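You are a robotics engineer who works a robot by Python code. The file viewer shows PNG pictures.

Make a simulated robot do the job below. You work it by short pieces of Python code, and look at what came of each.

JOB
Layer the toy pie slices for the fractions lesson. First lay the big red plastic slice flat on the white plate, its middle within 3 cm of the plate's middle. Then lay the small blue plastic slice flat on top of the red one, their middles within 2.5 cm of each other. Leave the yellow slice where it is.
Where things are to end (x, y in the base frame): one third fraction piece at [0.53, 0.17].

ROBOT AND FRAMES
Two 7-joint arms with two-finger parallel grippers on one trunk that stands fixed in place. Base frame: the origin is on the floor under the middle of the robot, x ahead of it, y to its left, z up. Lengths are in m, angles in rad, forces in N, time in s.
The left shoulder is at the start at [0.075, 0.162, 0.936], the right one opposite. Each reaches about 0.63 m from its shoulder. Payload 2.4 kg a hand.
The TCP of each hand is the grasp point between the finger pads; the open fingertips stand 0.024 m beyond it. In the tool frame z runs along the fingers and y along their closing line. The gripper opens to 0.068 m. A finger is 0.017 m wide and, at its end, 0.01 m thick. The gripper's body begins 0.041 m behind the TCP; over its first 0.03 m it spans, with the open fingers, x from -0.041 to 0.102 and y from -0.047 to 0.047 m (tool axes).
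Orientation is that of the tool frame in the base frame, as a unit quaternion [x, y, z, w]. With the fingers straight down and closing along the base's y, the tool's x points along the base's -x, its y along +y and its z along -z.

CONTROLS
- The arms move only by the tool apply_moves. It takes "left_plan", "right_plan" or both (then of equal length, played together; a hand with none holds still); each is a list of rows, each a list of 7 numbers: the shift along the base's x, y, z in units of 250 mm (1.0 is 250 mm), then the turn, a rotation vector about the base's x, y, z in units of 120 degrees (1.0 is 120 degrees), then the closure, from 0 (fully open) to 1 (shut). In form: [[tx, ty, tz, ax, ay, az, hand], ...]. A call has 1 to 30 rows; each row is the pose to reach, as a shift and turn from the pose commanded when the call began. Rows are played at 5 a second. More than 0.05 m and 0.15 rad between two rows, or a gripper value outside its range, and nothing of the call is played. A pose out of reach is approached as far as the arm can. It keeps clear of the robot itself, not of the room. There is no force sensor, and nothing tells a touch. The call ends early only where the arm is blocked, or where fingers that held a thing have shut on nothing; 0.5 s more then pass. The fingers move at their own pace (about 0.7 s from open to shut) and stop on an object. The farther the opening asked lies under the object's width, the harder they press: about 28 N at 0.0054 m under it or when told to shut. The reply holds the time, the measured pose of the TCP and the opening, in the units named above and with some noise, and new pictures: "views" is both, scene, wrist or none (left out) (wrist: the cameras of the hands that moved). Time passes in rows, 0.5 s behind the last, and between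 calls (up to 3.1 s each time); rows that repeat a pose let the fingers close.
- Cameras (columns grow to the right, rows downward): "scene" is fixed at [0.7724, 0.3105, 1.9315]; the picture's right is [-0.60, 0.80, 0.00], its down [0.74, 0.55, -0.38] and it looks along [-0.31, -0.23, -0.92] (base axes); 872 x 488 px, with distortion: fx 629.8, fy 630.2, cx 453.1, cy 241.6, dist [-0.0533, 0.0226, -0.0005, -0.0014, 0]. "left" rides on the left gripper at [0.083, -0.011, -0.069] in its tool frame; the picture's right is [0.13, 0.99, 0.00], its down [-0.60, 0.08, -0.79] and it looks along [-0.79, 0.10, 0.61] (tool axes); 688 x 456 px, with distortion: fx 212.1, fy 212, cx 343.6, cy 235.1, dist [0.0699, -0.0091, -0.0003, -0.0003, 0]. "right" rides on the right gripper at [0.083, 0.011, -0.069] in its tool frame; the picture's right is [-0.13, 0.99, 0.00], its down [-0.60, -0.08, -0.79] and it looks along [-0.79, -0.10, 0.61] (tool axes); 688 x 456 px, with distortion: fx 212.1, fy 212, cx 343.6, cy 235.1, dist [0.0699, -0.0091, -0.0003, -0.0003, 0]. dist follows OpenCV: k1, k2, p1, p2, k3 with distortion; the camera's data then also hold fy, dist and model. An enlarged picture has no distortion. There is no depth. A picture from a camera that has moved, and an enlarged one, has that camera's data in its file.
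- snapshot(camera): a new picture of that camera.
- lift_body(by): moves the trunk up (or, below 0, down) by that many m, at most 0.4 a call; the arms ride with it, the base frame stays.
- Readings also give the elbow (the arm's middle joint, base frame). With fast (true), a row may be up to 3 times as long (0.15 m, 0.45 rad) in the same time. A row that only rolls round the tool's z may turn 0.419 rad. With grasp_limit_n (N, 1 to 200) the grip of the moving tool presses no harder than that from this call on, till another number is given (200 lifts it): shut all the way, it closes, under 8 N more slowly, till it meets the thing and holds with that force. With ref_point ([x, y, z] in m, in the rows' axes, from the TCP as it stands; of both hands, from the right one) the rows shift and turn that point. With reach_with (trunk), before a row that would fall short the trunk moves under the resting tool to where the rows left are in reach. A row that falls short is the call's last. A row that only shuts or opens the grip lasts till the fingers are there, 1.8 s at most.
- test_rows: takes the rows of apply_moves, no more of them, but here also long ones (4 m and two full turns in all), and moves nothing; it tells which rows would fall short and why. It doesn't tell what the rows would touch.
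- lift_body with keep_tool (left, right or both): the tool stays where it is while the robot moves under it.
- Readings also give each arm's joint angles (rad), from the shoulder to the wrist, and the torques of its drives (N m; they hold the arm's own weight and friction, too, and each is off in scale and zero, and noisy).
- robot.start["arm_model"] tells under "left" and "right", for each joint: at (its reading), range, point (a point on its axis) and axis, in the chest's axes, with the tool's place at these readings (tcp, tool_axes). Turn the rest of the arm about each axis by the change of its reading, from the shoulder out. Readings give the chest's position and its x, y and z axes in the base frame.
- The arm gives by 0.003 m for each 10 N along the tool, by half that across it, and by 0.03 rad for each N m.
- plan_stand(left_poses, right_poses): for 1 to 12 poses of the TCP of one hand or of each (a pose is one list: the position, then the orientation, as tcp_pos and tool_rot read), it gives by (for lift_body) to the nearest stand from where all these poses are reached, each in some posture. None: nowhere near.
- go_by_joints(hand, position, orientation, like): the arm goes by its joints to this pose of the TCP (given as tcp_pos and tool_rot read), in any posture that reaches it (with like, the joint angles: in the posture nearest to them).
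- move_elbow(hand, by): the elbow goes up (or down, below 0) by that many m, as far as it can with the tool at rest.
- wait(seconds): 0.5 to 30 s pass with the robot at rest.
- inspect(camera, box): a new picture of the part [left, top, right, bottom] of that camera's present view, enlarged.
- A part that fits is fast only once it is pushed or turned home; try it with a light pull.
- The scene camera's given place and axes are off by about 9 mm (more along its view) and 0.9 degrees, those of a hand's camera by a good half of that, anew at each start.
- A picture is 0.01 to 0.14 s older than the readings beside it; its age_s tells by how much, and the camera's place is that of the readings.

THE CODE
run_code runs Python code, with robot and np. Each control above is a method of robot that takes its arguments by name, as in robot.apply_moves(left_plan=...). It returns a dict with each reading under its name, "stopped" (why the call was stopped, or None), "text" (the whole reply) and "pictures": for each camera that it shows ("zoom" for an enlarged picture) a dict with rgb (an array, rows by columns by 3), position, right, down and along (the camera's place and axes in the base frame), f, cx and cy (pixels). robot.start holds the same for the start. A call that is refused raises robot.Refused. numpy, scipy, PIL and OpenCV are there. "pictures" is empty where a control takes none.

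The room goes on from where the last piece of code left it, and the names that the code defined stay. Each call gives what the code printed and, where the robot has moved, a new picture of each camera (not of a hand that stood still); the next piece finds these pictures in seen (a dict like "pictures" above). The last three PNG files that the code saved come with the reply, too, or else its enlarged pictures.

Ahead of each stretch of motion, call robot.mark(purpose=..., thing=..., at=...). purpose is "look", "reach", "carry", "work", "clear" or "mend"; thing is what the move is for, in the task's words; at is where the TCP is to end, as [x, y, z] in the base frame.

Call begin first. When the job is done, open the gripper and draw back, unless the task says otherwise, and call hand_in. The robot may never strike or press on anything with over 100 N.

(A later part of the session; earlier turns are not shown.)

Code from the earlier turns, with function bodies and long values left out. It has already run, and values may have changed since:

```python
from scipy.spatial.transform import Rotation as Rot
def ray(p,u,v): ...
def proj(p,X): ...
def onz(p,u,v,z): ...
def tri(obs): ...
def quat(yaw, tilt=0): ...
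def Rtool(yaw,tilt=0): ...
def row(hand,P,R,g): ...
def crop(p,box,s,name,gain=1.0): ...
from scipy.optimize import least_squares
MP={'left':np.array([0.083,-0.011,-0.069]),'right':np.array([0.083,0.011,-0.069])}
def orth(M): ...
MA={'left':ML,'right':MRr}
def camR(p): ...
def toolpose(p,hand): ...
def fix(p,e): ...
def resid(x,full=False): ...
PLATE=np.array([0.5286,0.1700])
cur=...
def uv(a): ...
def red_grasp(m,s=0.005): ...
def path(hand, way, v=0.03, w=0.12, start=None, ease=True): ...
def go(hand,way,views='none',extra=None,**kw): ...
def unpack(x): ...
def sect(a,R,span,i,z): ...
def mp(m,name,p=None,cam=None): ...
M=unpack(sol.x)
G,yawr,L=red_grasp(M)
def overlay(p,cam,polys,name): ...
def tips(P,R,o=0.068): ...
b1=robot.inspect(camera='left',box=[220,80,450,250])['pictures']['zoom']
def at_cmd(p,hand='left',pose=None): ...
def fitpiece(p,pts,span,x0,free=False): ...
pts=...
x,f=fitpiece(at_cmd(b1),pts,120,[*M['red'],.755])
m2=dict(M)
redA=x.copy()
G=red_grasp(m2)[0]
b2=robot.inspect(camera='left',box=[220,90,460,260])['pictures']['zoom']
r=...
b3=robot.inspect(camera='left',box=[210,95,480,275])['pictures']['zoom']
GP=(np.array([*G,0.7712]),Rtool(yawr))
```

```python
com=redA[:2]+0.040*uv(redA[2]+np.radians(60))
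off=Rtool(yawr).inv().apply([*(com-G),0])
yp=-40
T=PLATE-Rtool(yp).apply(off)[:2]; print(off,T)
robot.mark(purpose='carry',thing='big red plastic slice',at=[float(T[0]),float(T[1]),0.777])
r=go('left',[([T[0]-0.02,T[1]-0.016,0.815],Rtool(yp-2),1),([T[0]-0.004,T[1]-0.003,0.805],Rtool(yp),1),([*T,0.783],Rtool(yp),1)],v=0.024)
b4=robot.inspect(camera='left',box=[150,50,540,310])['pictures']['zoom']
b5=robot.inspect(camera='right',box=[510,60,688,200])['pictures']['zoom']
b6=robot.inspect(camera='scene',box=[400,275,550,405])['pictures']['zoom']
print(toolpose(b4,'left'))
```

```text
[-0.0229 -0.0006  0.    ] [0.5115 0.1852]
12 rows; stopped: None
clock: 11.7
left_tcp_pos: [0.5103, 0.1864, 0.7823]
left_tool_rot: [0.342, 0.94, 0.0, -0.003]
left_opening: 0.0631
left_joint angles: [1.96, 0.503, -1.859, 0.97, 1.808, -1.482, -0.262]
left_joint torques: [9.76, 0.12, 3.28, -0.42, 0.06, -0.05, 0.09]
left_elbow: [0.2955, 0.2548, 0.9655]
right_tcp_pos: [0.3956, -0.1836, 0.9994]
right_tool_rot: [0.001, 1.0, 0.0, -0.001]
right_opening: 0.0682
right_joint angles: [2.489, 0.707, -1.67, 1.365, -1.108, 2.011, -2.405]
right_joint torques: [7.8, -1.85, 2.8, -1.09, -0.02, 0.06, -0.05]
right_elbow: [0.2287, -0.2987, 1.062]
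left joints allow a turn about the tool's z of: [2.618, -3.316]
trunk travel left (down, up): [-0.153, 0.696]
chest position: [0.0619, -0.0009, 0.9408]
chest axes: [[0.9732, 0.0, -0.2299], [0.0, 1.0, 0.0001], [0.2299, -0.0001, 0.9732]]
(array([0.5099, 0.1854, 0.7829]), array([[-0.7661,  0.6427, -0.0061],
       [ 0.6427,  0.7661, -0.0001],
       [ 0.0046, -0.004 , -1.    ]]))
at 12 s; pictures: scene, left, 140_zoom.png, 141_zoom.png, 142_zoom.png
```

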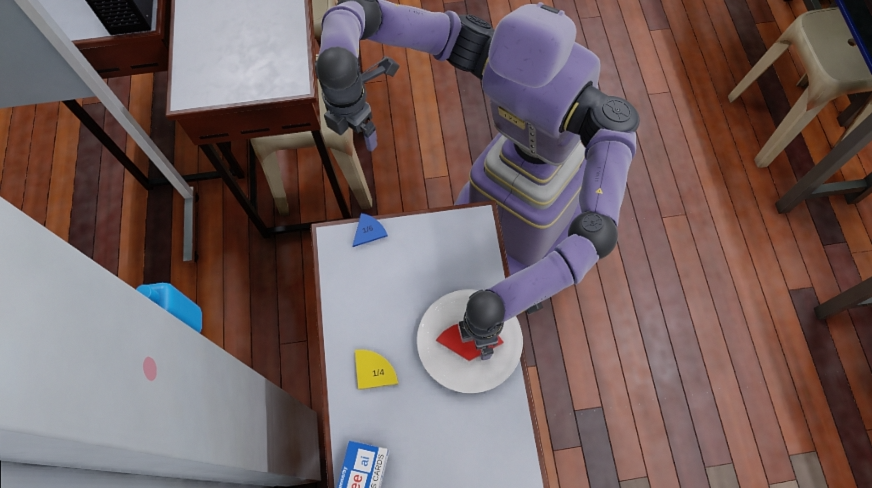

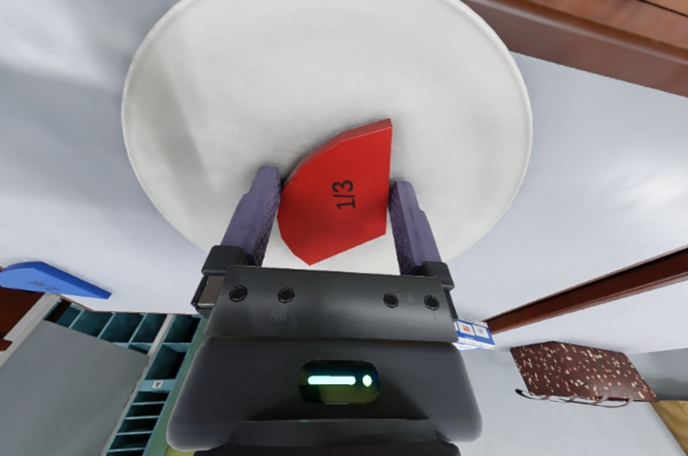

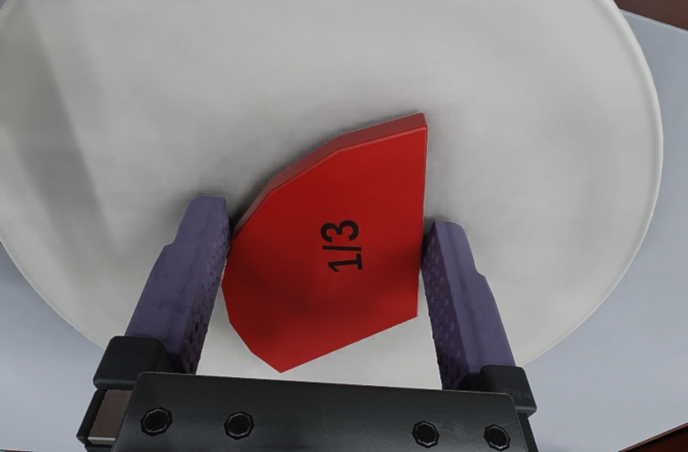

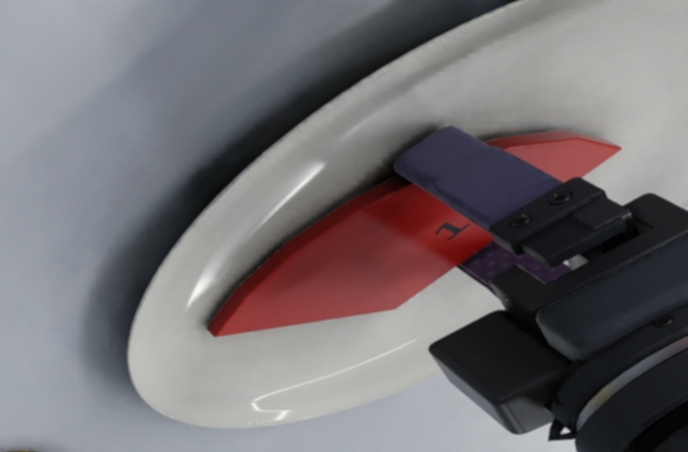

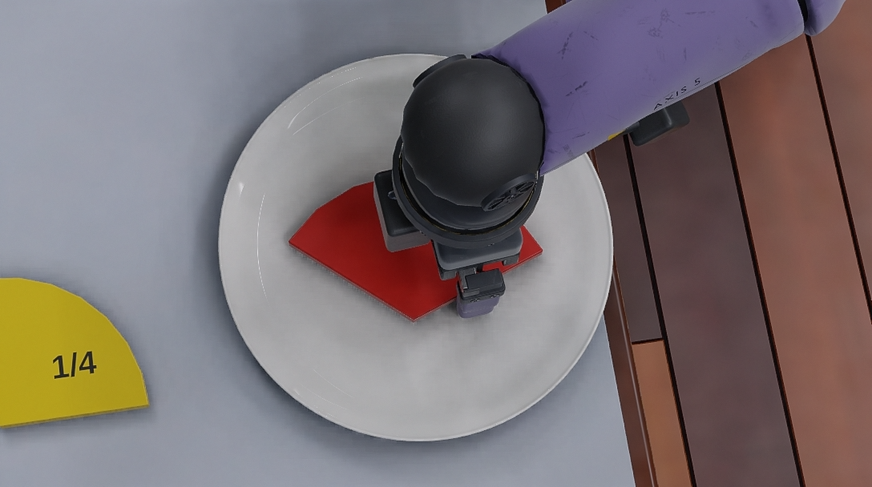

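```python
r=go('left',[([*T,0.7778],Rtool(yp),1)],v=0.004)
b7=robot.inspect(camera='left',box=[210,95,480,275])['pictures']['zoom']
print(toolpose(b7,'left'))
overlay(at_cmd(b7,pose=GP),'left',[([sect(redA,M['R'],120,i,redA[3]) for i in range(-1,8)],'yellow')]+tips(*GP,r['left_opening']),'o.png')
```

```text
2 rows; stopped: None
clock: 12.5
left_tcp_pos: [0.5102, 0.1854, 0.7806]
left_tool_rot: [0.341, 0.94, 0.001, 0.0]
left_opening: 0.0631
left_joint angles: [1.953, 0.506, -1.859, 0.977, 1.799, -1.47, -0.257]
left_joint torques: [7.56, -1.13, 2.32, 0.53, 0.35, -0.18, 0.16]
left_elbow: [0.2913, 0.2586, 0.9661]
right_tcp_pos: [0.3956, -0.1834, 0.9994]
right_tool_rot: [0.001, 1.0, 0.0, -0.001]
right_opening: 0.0682
right_joint angles: [2.489, 0.707, -1.67, 1.365, -1.108, 2.011, -2.405]
right_joint torques: [7.62, -2.11, 2.91, -1.44, -0.04, 0.06, -0.05]
right_elbow: [0.2287, -0.2987, 1.062]
left joints allow a turn about the tool's z of: [2.618, -3.316]
trunk travel left (down, up): [-0.153, 0.696]
chest position: [0.0616, -0.0007, 0.9409]
chest axes: [[0.9733, 0.0001, -0.2295], [-0.0001, 1.0, 0.0], [0.2295, 0.0001, 0.9733]]
(array([0.5111, 0.1864, 0.7802]), array([[-0.7679,  0.6406,  0.0002],
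       [ 0.6406,  0.7679,  0.0004],
       [ 0.0001,  0.0004, -1.    ]]))
at 12 s; pictures: scene, left, o.png
```

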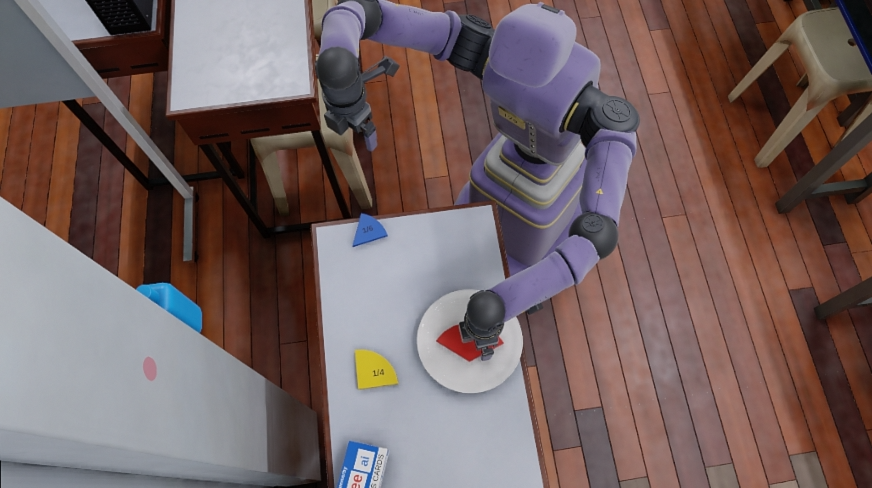

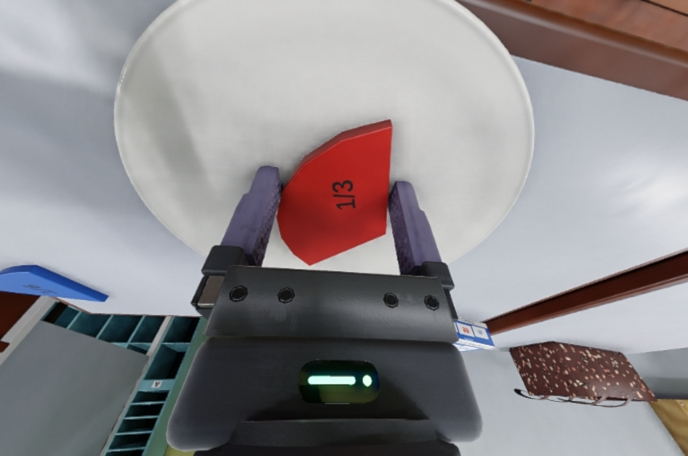

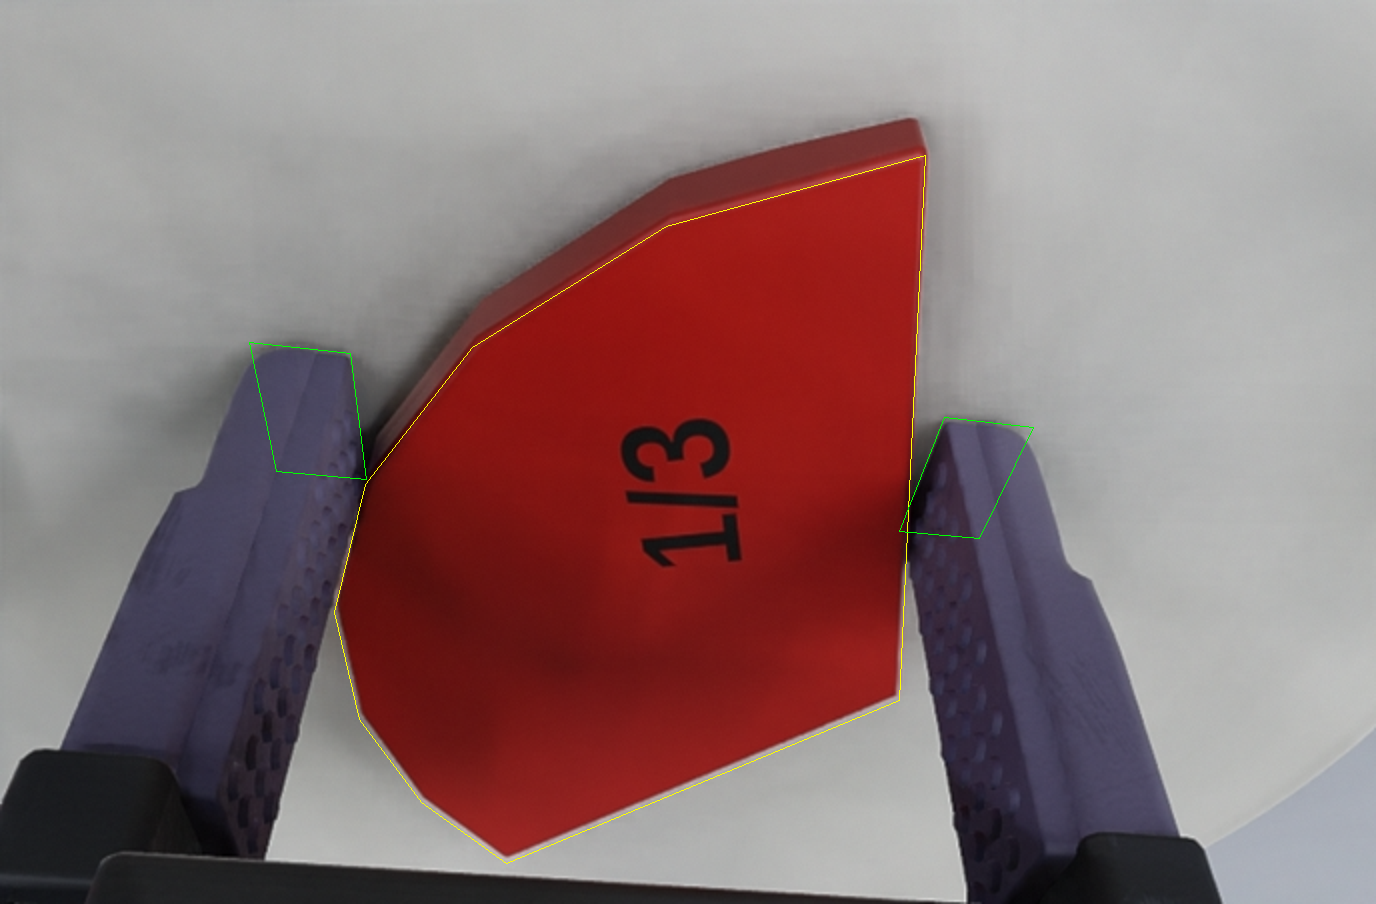

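```python
robot.mark(purpose='clear',thing='big red plastic slice',at=[float(T[0]),float(T[1])-0.008,0.825])
st=(np.array([*T,0.7795]),Rtool(yp))
way=[([*T,0.80],Rtool(yp),0),([T[0],T[1]-0.008,0.825],Rtool(yp,-1),0)]
rows=[[float(a) for a in row('left',*st,0)]]+path('left',way,v=0.018,start=st)
r=robot.apply_moves(left_plan=rows,views='none'); cur['left']=(np.array(way[-1][0]),way[-1][1]); print(r['text'])
c1=robot.inspect(camera='left',box=[230,60,470,220])['pictures']['zoom']
c2=robot.inspect(camera='scene',box=[300,190,420,260])['pictures']['zoom']
def blue_grasp(a,tilt=-14):
    R=M['R']; W=R*np.sin(np.radians(60))-0.0003
    tip=a[:2]+(R/2-0.0005)*uv(a[2])+W/2*uv(a[2]+np.pi/2)
    return tip+0.022*np.sin(np.radians(-tilt))*uv(a[2]),np.degrees(a[2])-180
B,yawb=blue_grasp(M['blue']); print(B,yawb)
tb=-14
wayb=[([B[0]+0.005,B[1]+0.04,0.825],Rtool(yawb,tb),0),([B[0],B[1]+0.008,0.812],Rtool(yawb,tb),0),([B[0]+0.001,B[1]-0.0005,0.791],Rtool(yawb,tb),0)]
rl=path('left',wayb,v=0.036)
RP=np.array([0.38,-0.29,0.98]); rr=path('right',[(RP,Rtool(0),0)],v=0.022); rr+= [rr[-1]]*(len(rl)-len(rr))
print(len(rl),robot.test_rows(left_plan=rl+[row('left',[*B,0.774],Rtool(yawb,tb),0)],right_plan=rr+[rr[-1]])['text'])
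```

```text
clock: 13.8
left_tcp_pos: [0.5099, 0.176, 0.826]
left_tool_rot: [0.342, 0.94, -0.001, 0.007]
left_opening: 0.0679
left_joint angles: [2.039, 0.492, -1.812, 0.974, 1.813, -1.569, -0.239]
left_joint torques: [9.21, -0.73, 3.41, -0.67, 0.11, -0.1, 0.03]
left_elbow: [0.2917, 0.2532, 0.9868]
right_tcp_pos: [0.3956, -0.1837, 0.9994]
right_tool_rot: [0.001, 1.0, 0.0, -0.001]
right_opening: 0.0682
right_joint angles: [2.489, 0.707, -1.67, 1.365, -1.108, 2.011, -2.405]
right_joint torques: [7.7, -2.05, 2.75, -1.5, -0.01, 0.07, -0.05]
right_elbow: [0.2287, -0.2987, 1.062]
left joints allow a turn about the tool's z of: [2.618, -3.316]
trunk travel left (down, up): [-0.153, 0.696]
chest position: [0.0618, -0.001, 0.9408]
chest axes: [[0.9732, 0.0, -0.2298], [0.0, 1.0, 0.0002], [0.2298, -0.0002, 0.9732]]
[ 0.459  -0.1373] -34.11561667076066
13 every row is in reach
at 14 s; pictures: scene, left, 148_zoom.png, 149_zoom.png
```

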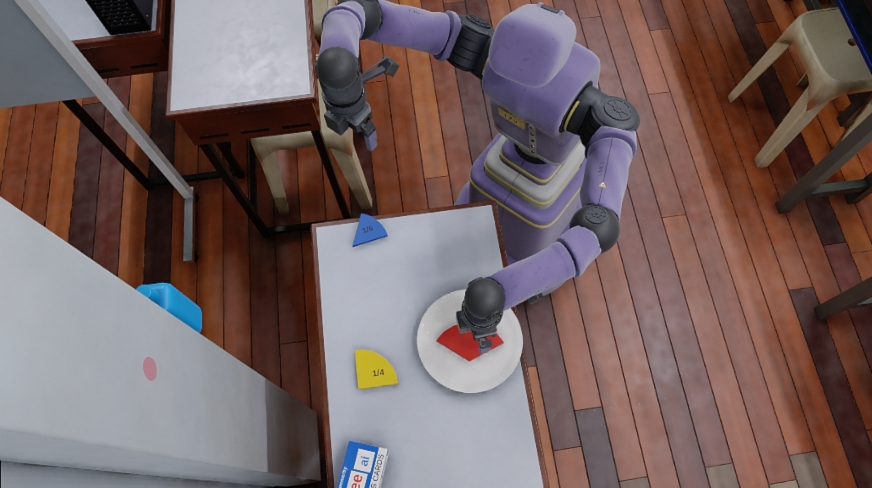

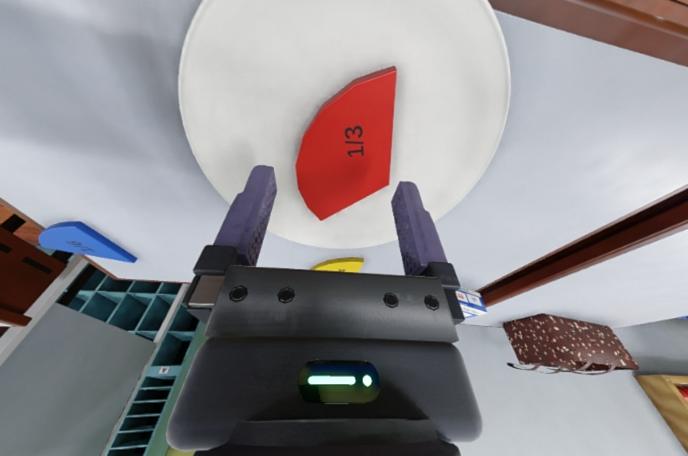

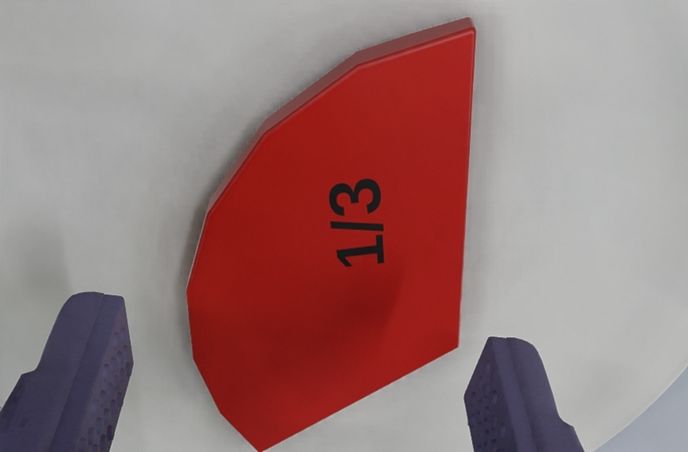

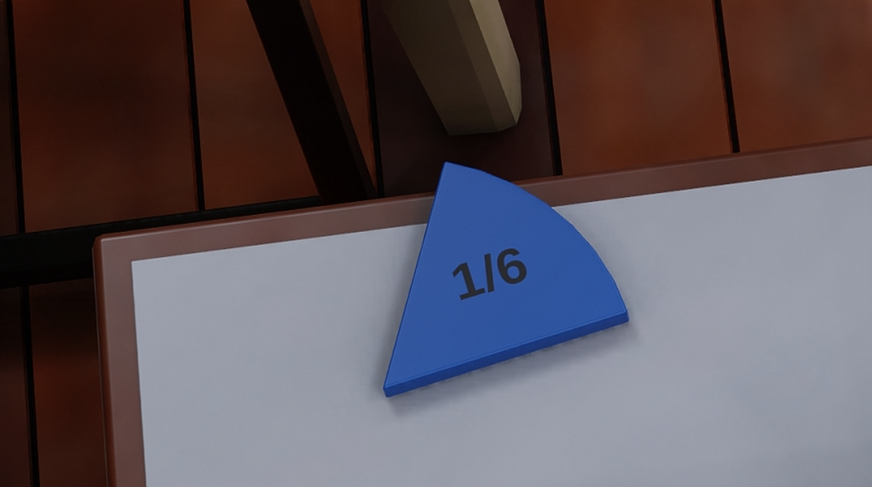

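```python
ptsR=[(-1,0,459,347),(0,0,476,29),(0,1,470,16),(1,0,358,64),(2,0,265,131),(3,0,207,213),(4,0,186,291),(5,0,193,360),(6,0,221,414)]
redP,f=fitpiece(at_cmd(c1),ptsR,120,[.56,.19,np.radians(155),.762],True); print(redP,f.round(1))
RC=redP[:2]+0.040*uv(redP[2]+np.radians(60)); print('red middle',RC)
robot.mark(purpose='reach',thing='small blue plastic slice',at=[float(B[0]),float(B[1]),0.775])
r=robot.apply_moves(left_plan=rl,right_plan=rr,views='none'); print(r['stopped'],r['text'])
cur['left']=(np.array(wayb[-1][0]),wayb[-1][1]); cur['right']=(RP,Rtool(0))
d1=robot.inspect(camera='left',box=[230,100,450,246])['pictures']['zoom']
print(toolpose(d1,'left'),cur['left'][0],cur['left'][1].as_matrix())
overlay(at_cmd(d1),'left',[([mp(M,('b',i)) for i in range(-1,8)],'yellow')]+tips(*cur['left']),'o.png')
```

```text
[ 0.5617  0.1932  2.7005  0.761  -0.0127 -0.0186] [-0.6  1.  -0.4 -1.8  0.  -1.2 -0.1  1.3  0.3  2.   1.6 -0.1  0.8 -0.
 -0.1 -1.  -2.  -0.1]
red middle [0.5288 0.1704]
None clock: 17.4
left_tcp_pos: [0.459, -0.1395, 0.7924]
left_tool_rot: [0.292, 0.949, -0.034, 0.115]
left_opening: 0.0679
left_joint angles: [1.969, -0.297, -1.808, 0.815, 1.766, -1.262, 0.503]
left_joint torques: [8.53, 1.53, 2.85, -0.65, -0.01, 0.09, 0.07]
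left_elbow: [0.2939, 0.0681, 0.9683]
right_tcp_pos: [0.3783, -0.291, 0.9801]
right_tool_rot: [0.0, 1.0, 0.0, -0.001]
right_opening: 0.0682
right_joint angles: [2.616, 0.984, -1.878, 1.398, -1.194, 2.021, -2.71]
right_joint torques: [7.08, -3.38, 3.06, -1.05, -0.02, 0.13, -0.03]
right_elbow: [0.1869, -0.3492, 1.0433]
left joints allow a turn about the tool's z of: [3.491, -2.618]
right joints allow a turn about the tool's z of: [5.76, -0.175]
trunk travel left (down, up): [-0.153, 0.696]
chest position: [0.0611, -0.0025, 0.9419]
chest axes: [[0.9732, 0.0006, -0.23], [0.0, 1.0, 0.0026], [0.23, -0.0025, 0.9732]]
(array([ 0.4588, -0.1392,  0.7912]), array([[-0.8024,  0.5628,  0.1986],
       [ 0.5469,  0.8266, -0.1328],
       [-0.2389,  0.002 , -0.971 ]])) [ 0.46   -0.1378  0.791 ] [[-0.8033  0.5609  0.2003]
 [ 0.5442  0.8279 -0.1357]
 [-0.2419  0.     -0.9703]]
at 17 s; pictures: scene, right, left, o.png
```

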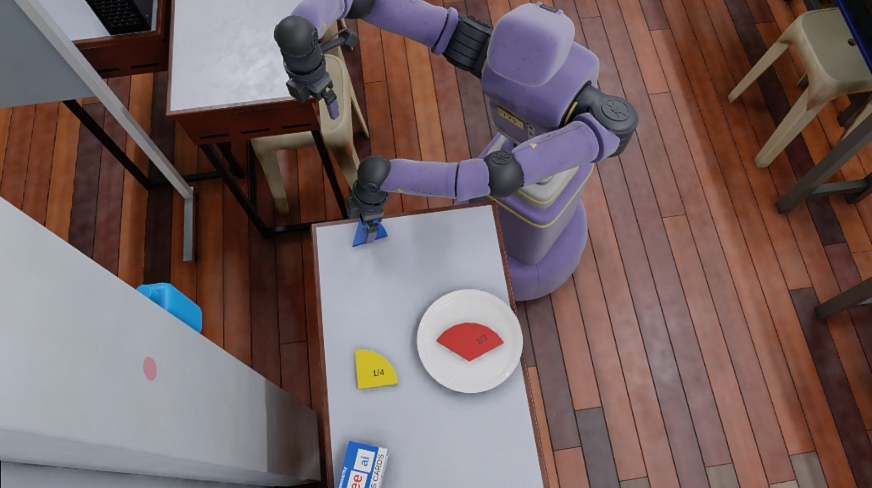

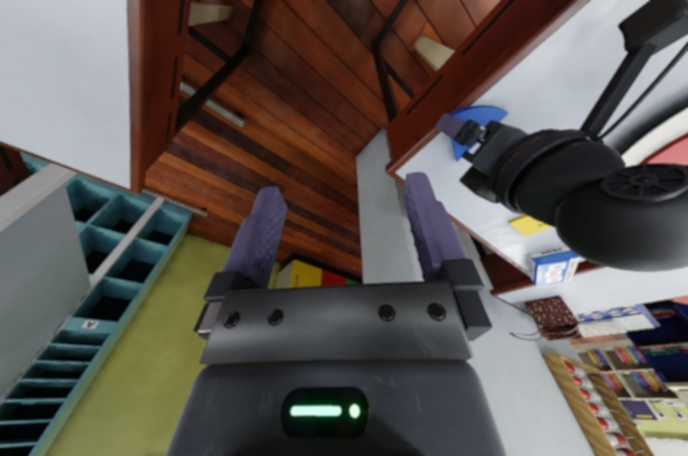

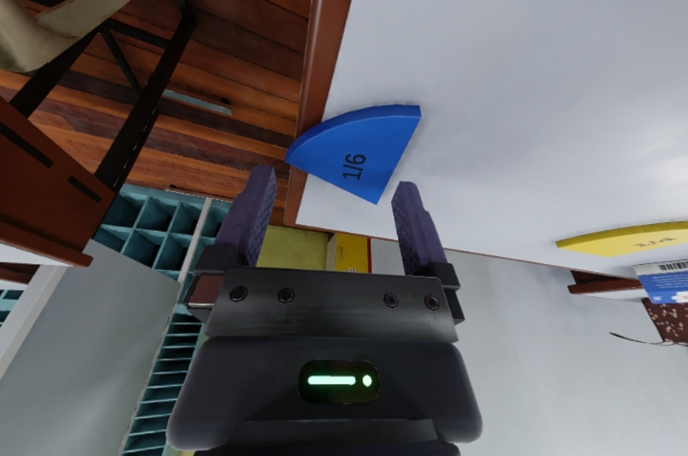

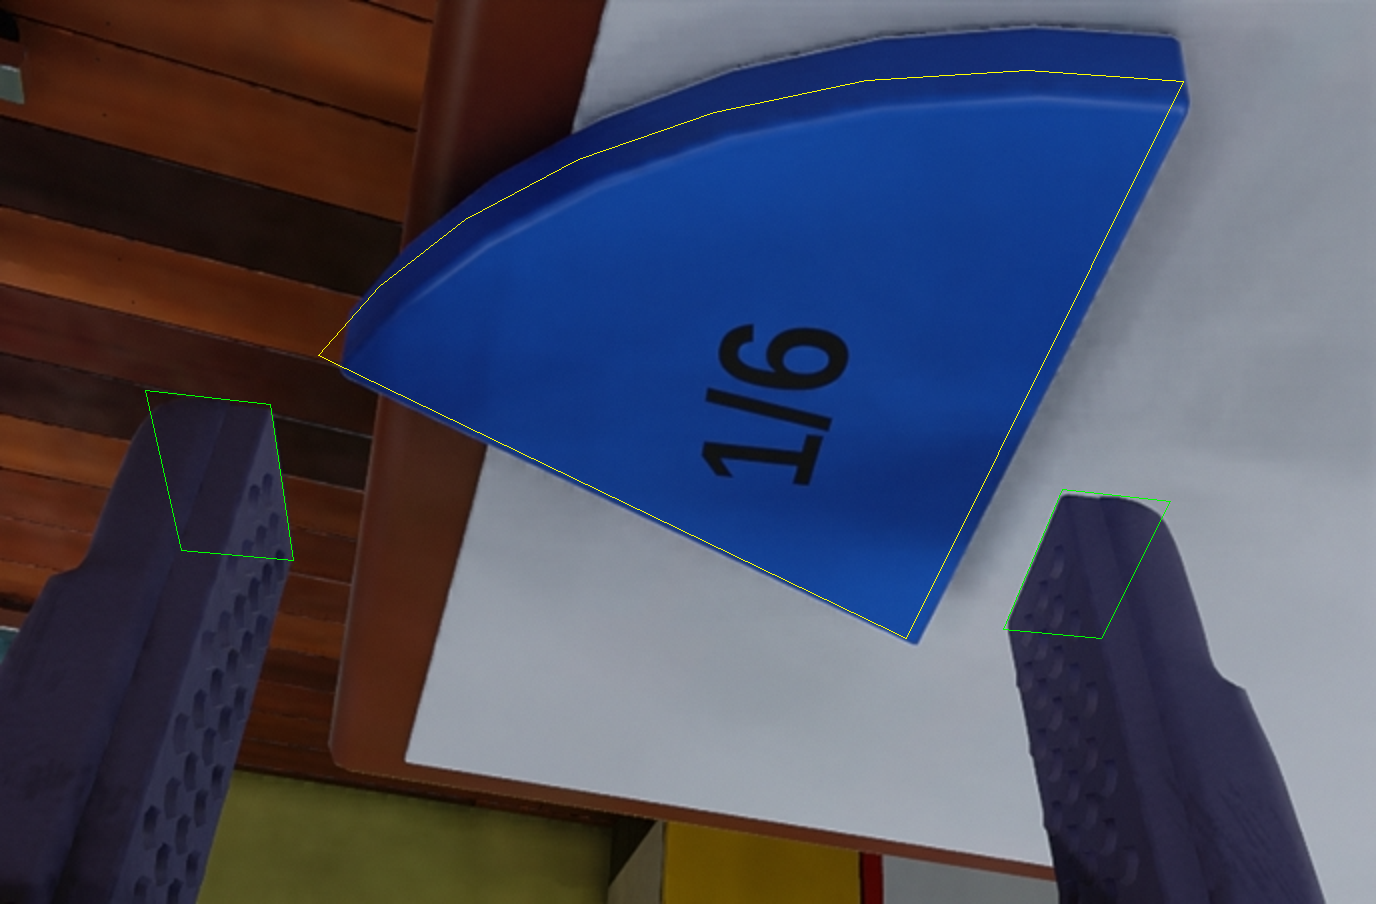

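```python
ptsB=[(i,l,u/2-.25,v/2-.25) for i,l,u,v in [(-1,0,917,646),(0,0,1192,108),(0,1,1181,35),(1,0,1038,95),(1,1,1036,26),(2,0,880,104),(2,1,882,37),(7,0,338,374),(7,1,355,302)]]
xb,f=fitpiece(at_cmd(d1),ptsB,60,[*M['blue'],.755]); print(xb,f.round(1))
print(fitpiece(at_cmd(d1),ptsB,60,[*M['blue'],.755],True))
print(fitpiece(at_cmd(d1,pose=(cur['left'][0],Rot.from_matrix(toolpose(d1,'left')[1]))),ptsB,60,[*M['blue'],.755]))
B,yb=blue_grasp(xb); print(B,yb)
overlay(at_cmd(d1),'left',[([sect(xb,M['R'],60,i,xb[3]) for i in range(-1,8)],'yellow')]+tips([*B,xb[3]+0.0233],cur['left'][1]),'o.png')
print(robot.test_rows(left_plan=[row('left',[*B,0.785],Rtool(yb,tb),0),row('left',[*B,0.774],Rtool(yb,tb),0),row('left',[*B,0.80],Rtool(yb,tb),0)])['text'])
```

```text
[ 0.5144 -0.1341  2.5456  0.754 ] [-0.9 -0.9  0.3 -1.7  0.3  1.2  0.8 -0.5 -1.5  0.4  1.6  0.1 -0.5  0.2
  1.3 -2.6 -2.   4. ]
(array([ 0.5142, -0.1337,  2.5516,  0.7544,  0.0116, -0.0023]), array([ 0.4219, -0.3834,  0.5167, -1.1553,  1.0553,  1.3641,  0.3282,
       -0.1942, -1.4501,  0.3724,  0.5603,  0.2225, -0.9672,  0.0605,
        1.2289, -3.4983, -1.6899,  3.0605]))
(array([ 0.5145, -0.1342,  2.5415,  0.754 ]), array([-1.2242, -0.6014,  0.1593, -1.914 ,  0.0003,  1.2043,  0.9607,
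       -0.7153, -1.5412,  0.4006,  1.8707, -0.0969, -0.3802,  0.2271,
        1.4218, -2.47  , -1.9656,  4.2278]))
[ 0.4616 -0.1371] -34.145747411093
every row is in reach
at 17 s; pictures: scene, o.png
```

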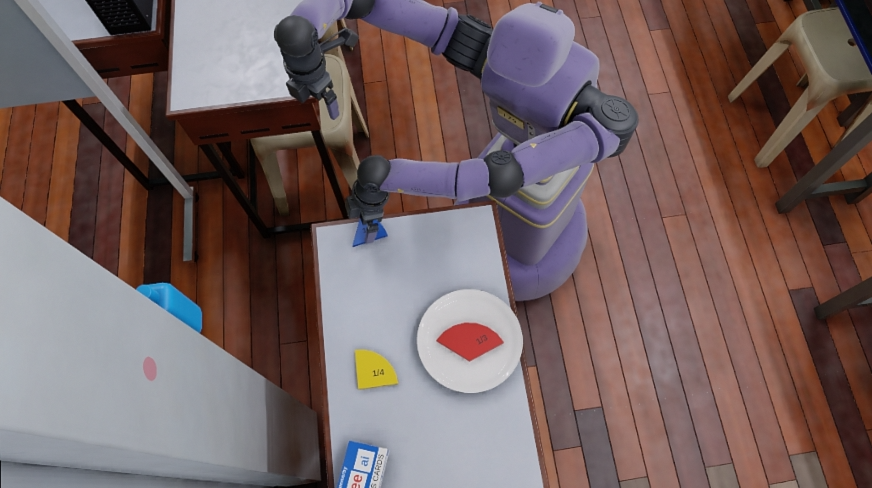

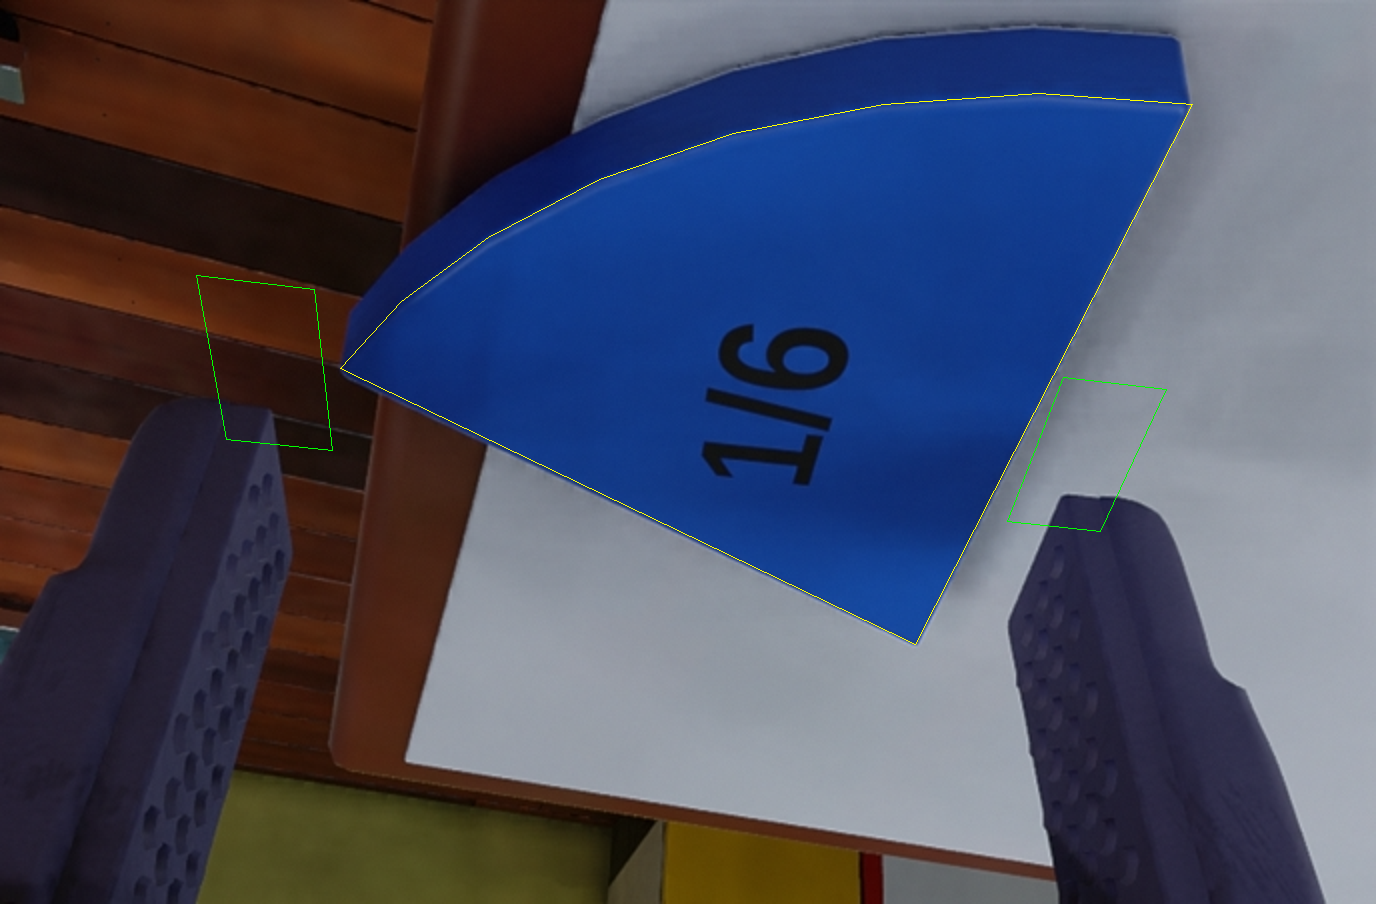

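```python
B=B+0.0003*uv(xb[2]+np.pi/2)
robot.mark(purpose='reach',thing='small blue plastic slice',at=[float(B[0]),float(B[1]),0.774])
r=go('left',[([*B,0.786],Rtool(yb,tb),0),([*B,0.7798],Rtool(yb,tb),0)],v=0.008)
d2=robot.inspect(camera='left',box=[230,105,450,251])['pictures']['zoom']
print(toolpose(d2,'left')[0],cur['left'][0])
overlay(at_cmd(d2),'left',[([sect(xb,M['R'],60,i,xb[3]) for i in range(-1,8)],'yellow')]+tips([*B,xb[3]+0.0233],cur['left'][1]),'o.png')
```

```text
2 rows; stopped: None
clock: 18.1
left_tcp_pos: [0.4607, -0.1395, 0.7803]
left_tool_rot: [0.292, 0.949, -0.035, 0.114]
left_opening: 0.0679
left_joint angles: [1.936, -0.305, -1.819, 0.799, 1.749, -1.241, 0.499]
left_joint torques: [8.95, 1.32, 2.75, -0.54, -0.06, 0.12, 0.1]
left_elbow: [0.2945, 0.0633, 0.9639]
right_tcp_pos: [0.3786, -0.2907, 0.9804]
right_tool_rot: [0.001, 1.0, 0.0, -0.001]
right_opening: 0.0682
right_joint angles: [2.616, 0.983, -1.878, 1.396, -1.194, 2.021, -2.71]
right_joint torques: [7.32, -3.42, 2.94, -0.81, 0.01, 0.09, -0.01]
right_elbow: [0.1874, -0.3454, 1.0414]
left joints allow a turn about the tool's z of: [3.491, -2.618]
trunk travel left (down, up): [-0.153, 0.696]
chest position: [0.0612, -0.0026, 0.9419]
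chest axes: [[0.9732, 0.0006, -0.2301], [0.0, 1.0, 0.0026], [0.2301, -0.0026, 0.9732]]
[ 0.4605 -0.1401  0.7801] [ 0.4615 -0.1373  0.7798]
at 18 s; pictures: scene, left, o.png
```

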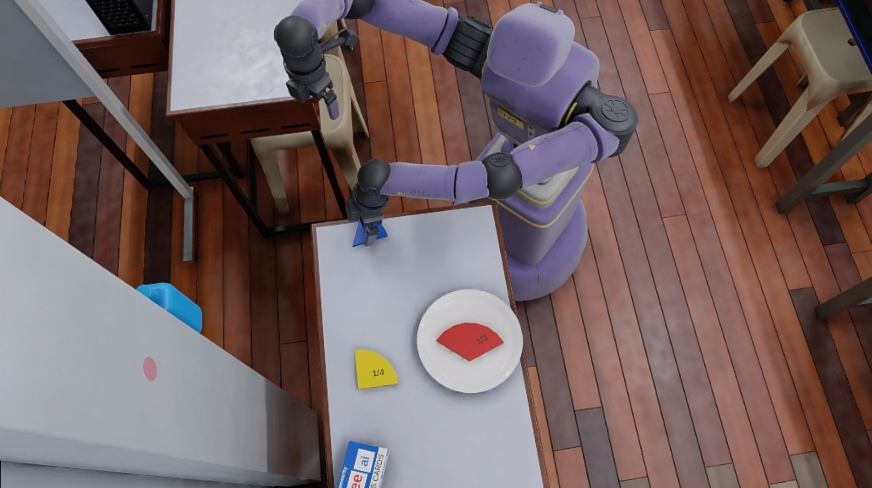

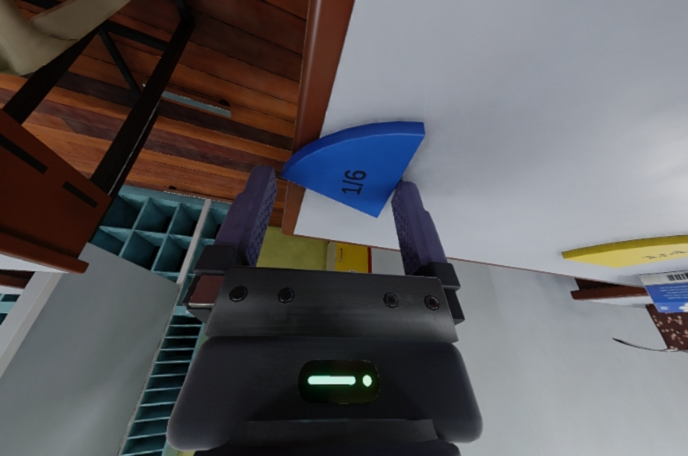

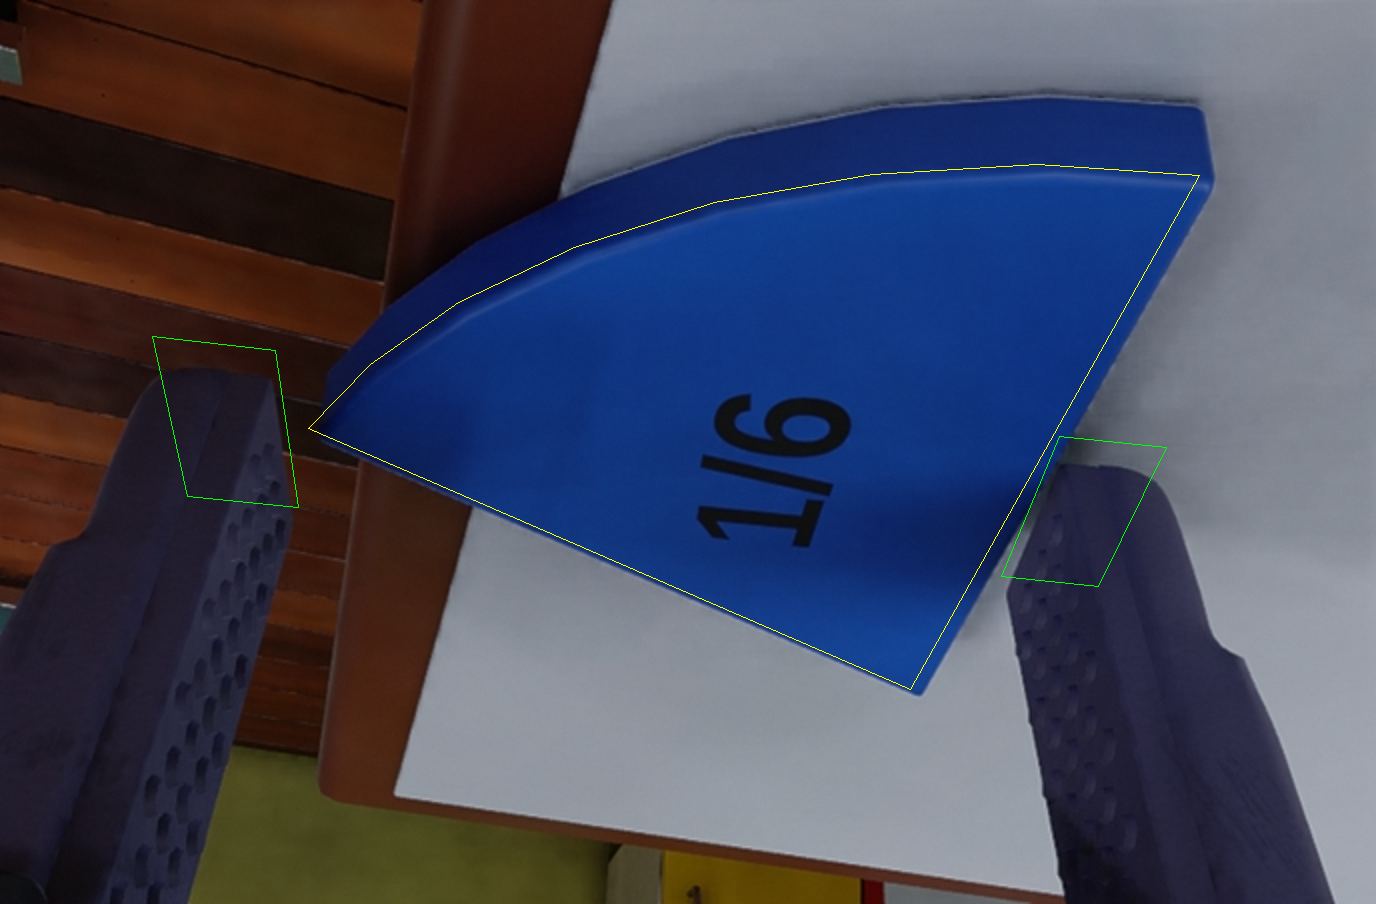

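```python
ptsB2=[(i,l,u/2-.25,v/2-.25) for i,l,u,v in [(-1,0,921,696),(0,0,1217,180),(0,1,1203,106),(1,0,1050,169),(1,1,1048,97),(2,0,884,179),(2,1,886,107),(7,0,320,440)]]
xb2,f=fitpiece(at_cmd(d2),ptsB2,60,xb); print(xb2,f.round(1))
B2,_=blue_grasp(xb2); print(B2,B2-B)
assert np.linalg.norm(B2-B)<0.003
zg=xb2[3]-0.0071+0.0254+0.00135+0.0003; print(zg); assert 0.7725<zg<0.7755
Rb=Rtool(yb,tb)
rows=[[float(a) for a in row('left',[*B2,z],Rb,0)] for z in (0.7795,0.777,zg)]
r=robot.apply_moves(left_plan=rows,views='none'); cur['left']=(np.array([*B2,zg]),Rb); print(r['stopped'],r['left_tcp_pos'],r['left_joint torques'])
d3=robot.inspect(camera='left',box=[230,110,450,256])['pictures']['zoom']
print(toolpose(d3,'left')[0],cur['left'][0])
d3b=dict(d3); d3b['rgb']=np.clip(d3['rgb']*1.6,0,255).astype(np.uint8)
overlay(at_cmd(d3b),'left',[([sect(xb2,M['R'],60,i,xb2[3]) for i in range(-1,8)],'yellow')]+tips(*cur['left']),'o.png')
```

```text
[ 0.5147 -0.1327  2.5528  0.755 ] [ 0.9 -0.3 -0.3  0.1  0.4 -0.3  1.4  0.7 -1.4 -0.6  0.9  1.1 -1.3 -0.
 -0.4 -1.2]
[ 0.4619 -0.136 ] [0.0004 0.0013]
0.774961556978569
None [0.4604, -0.138, 0.7752] [8.34, 0.48, 2.8, -0.88, 0.0, 0.12, 0.06]
[ 0.4607 -0.1377  0.7751] [ 0.4619 -0.136   0.775 ]
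at 19 s; pictures: scene, left, o.png
```

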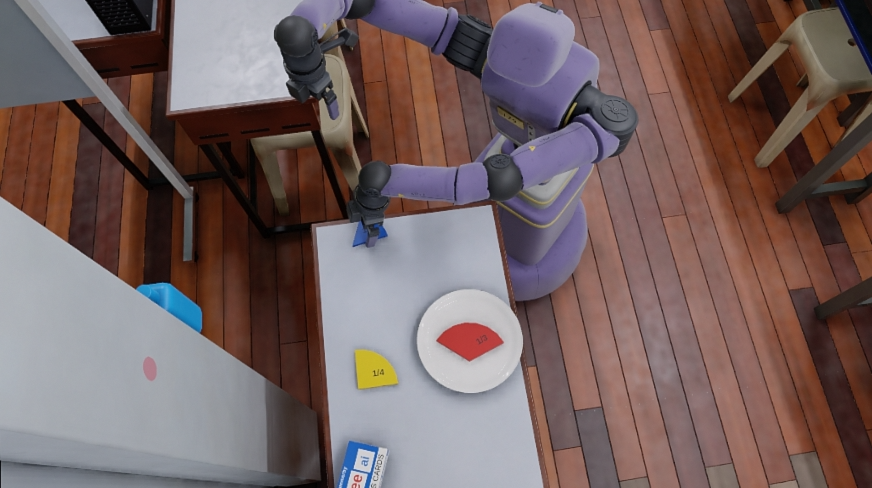

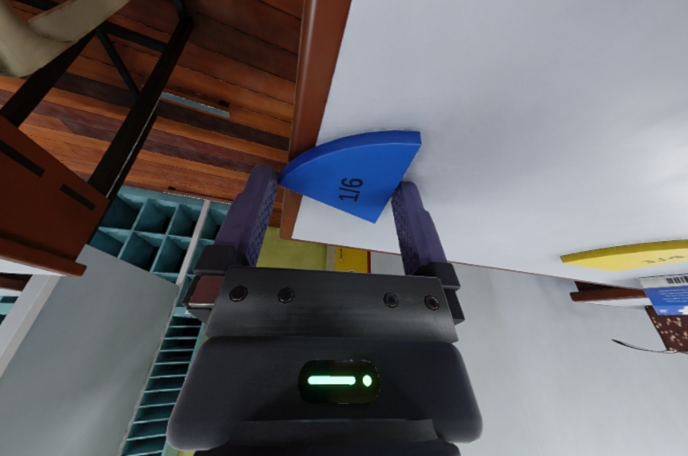

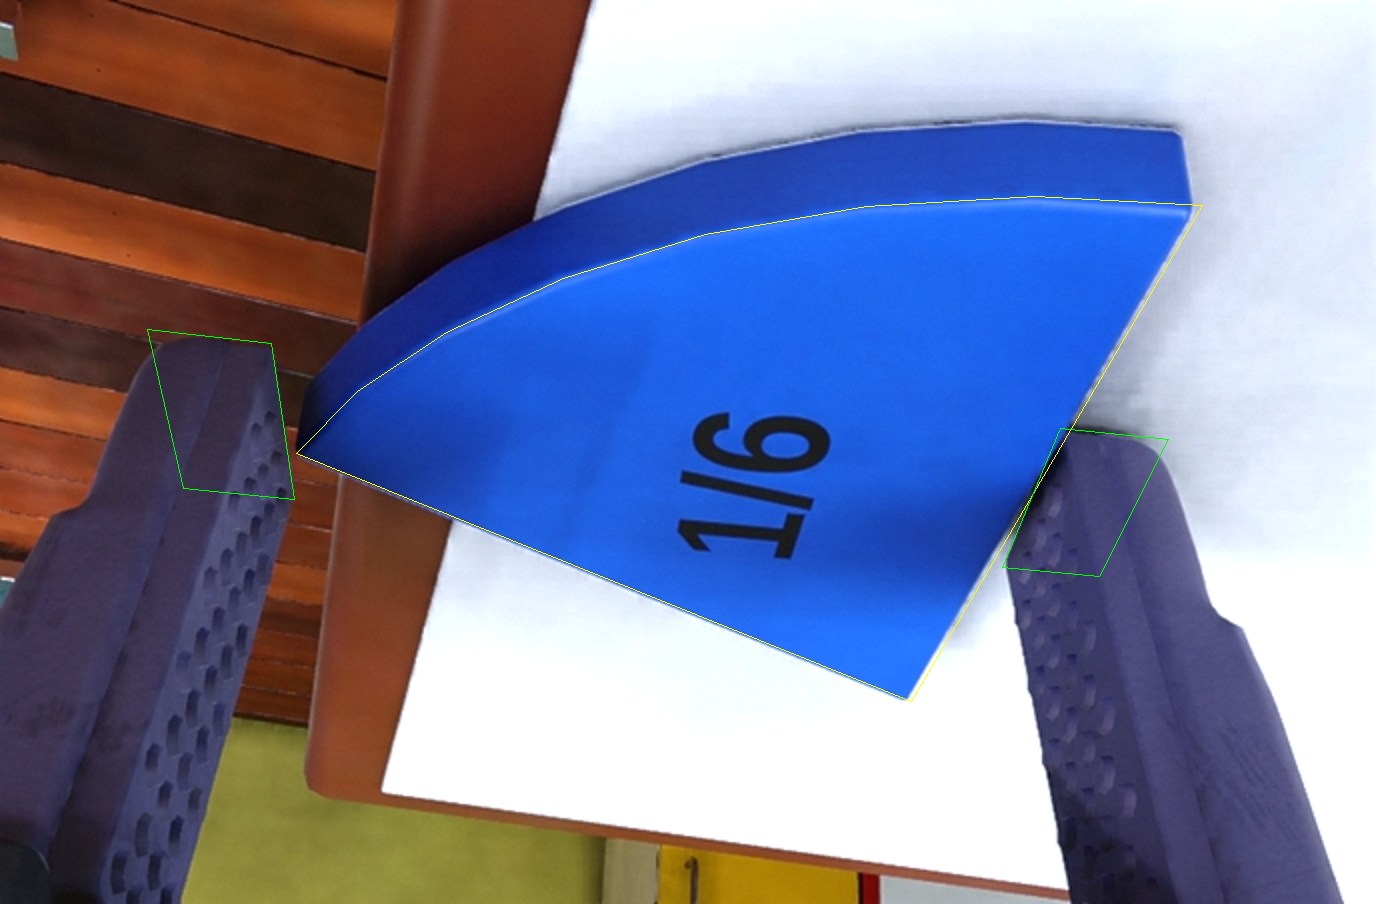

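```python
zg=0.7743
rows=[[float(a) for a in row('left',[*B2,zg],Rb,g)] for g in (0,1)]
r=robot.apply_moves(left_plan=rows,views='none',grasp_limit_n=15); cur['left']=(np.array([*B2,zg]),Rb); print(r['stopped'],r['left_tcp_pos'],r['left_opening'],r['left_joint torques'])
assert 0.060<r['left_opening']<0.067
GB=cur['left']; zg_read=r['left_tcp_pos'][2]
robot.mark(purpose='carry',thing='small blue plastic slice',at=[0.523,0.162,0.789])
r=go('left',[([*B2,0.785],Rb,1),([B2[0]+0.003,B2[1]+0.01,0.80],Rb,1),([B2[0]+0.01,B2[1]+0.04,0.812],Rtool(yb+4,tb),1)],v=0.013)
d4=robot.inspect(camera='left',box=[230,110,450,256])['pictures']['zoom']
overlay(at_cmd(d4,pose=GB),'left',[([sect(xb2,M['R'],60,i,xb2[3]) for i in range(-1,8)],'yellow')]+tips(*GB,r['left_opening']),'o.png')
d5=robot.inspect(camera='scene',box=[400,275,550,405])['pictures']['zoom']
overlay(d5,'scene',[([sect(redP,M['R'],120,i,.762) for i in range(-1,8)],'yellow')],'o2.png')
```

```text
None [0.46, -0.1378, 0.7747] 0.0637 [7.23, 0.81, 2.15, -0.95, -0.1, 0.02, 0.05]
7 rows; stopped: None
clock: 22.5
left_tcp_pos: [0.4703, -0.0965, 0.8123]
left_tool_rot: [0.259, 0.958, -0.03, 0.116]
left_opening: 0.0637
left_joint angles: [2.047, -0.124, -1.819, 0.995, 1.794, -1.272, 0.569]
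left_joint torques: [9.01, 1.25, 3.28, -1.17, 0.03, 0.03, 0.03]
left_elbow: [0.3053, 0.1096, 0.9877]
right_tcp_pos: [0.3786, -0.2906, 0.9804]
right_tool_rot: [0.001, 1.0, 0.0, -0.001]
right_opening: 0.0682
right_joint angles: [2.618, 0.981, -1.876, 1.393, -1.194, 2.023, -2.712]
right_joint torques: [6.65, -3.74, 3.18, -0.86, -0.02, 0.08, -0.04]
right_elbow: [0.1829, -0.3473, 1.0445]
left joints allow a turn about the tool's z of: [3.491, -2.443]
trunk travel left (down, up): [-0.153, 0.696]
chest position: [0.0623, -0.0008, 0.9397]
chest axes: [[0.973, 0.0005, -0.2308], [0.0, 1.0, 0.0023], [0.2308, -0.0022, 0.973]]
at 23 s; pictures: scene, left, o.png, o2.png
```

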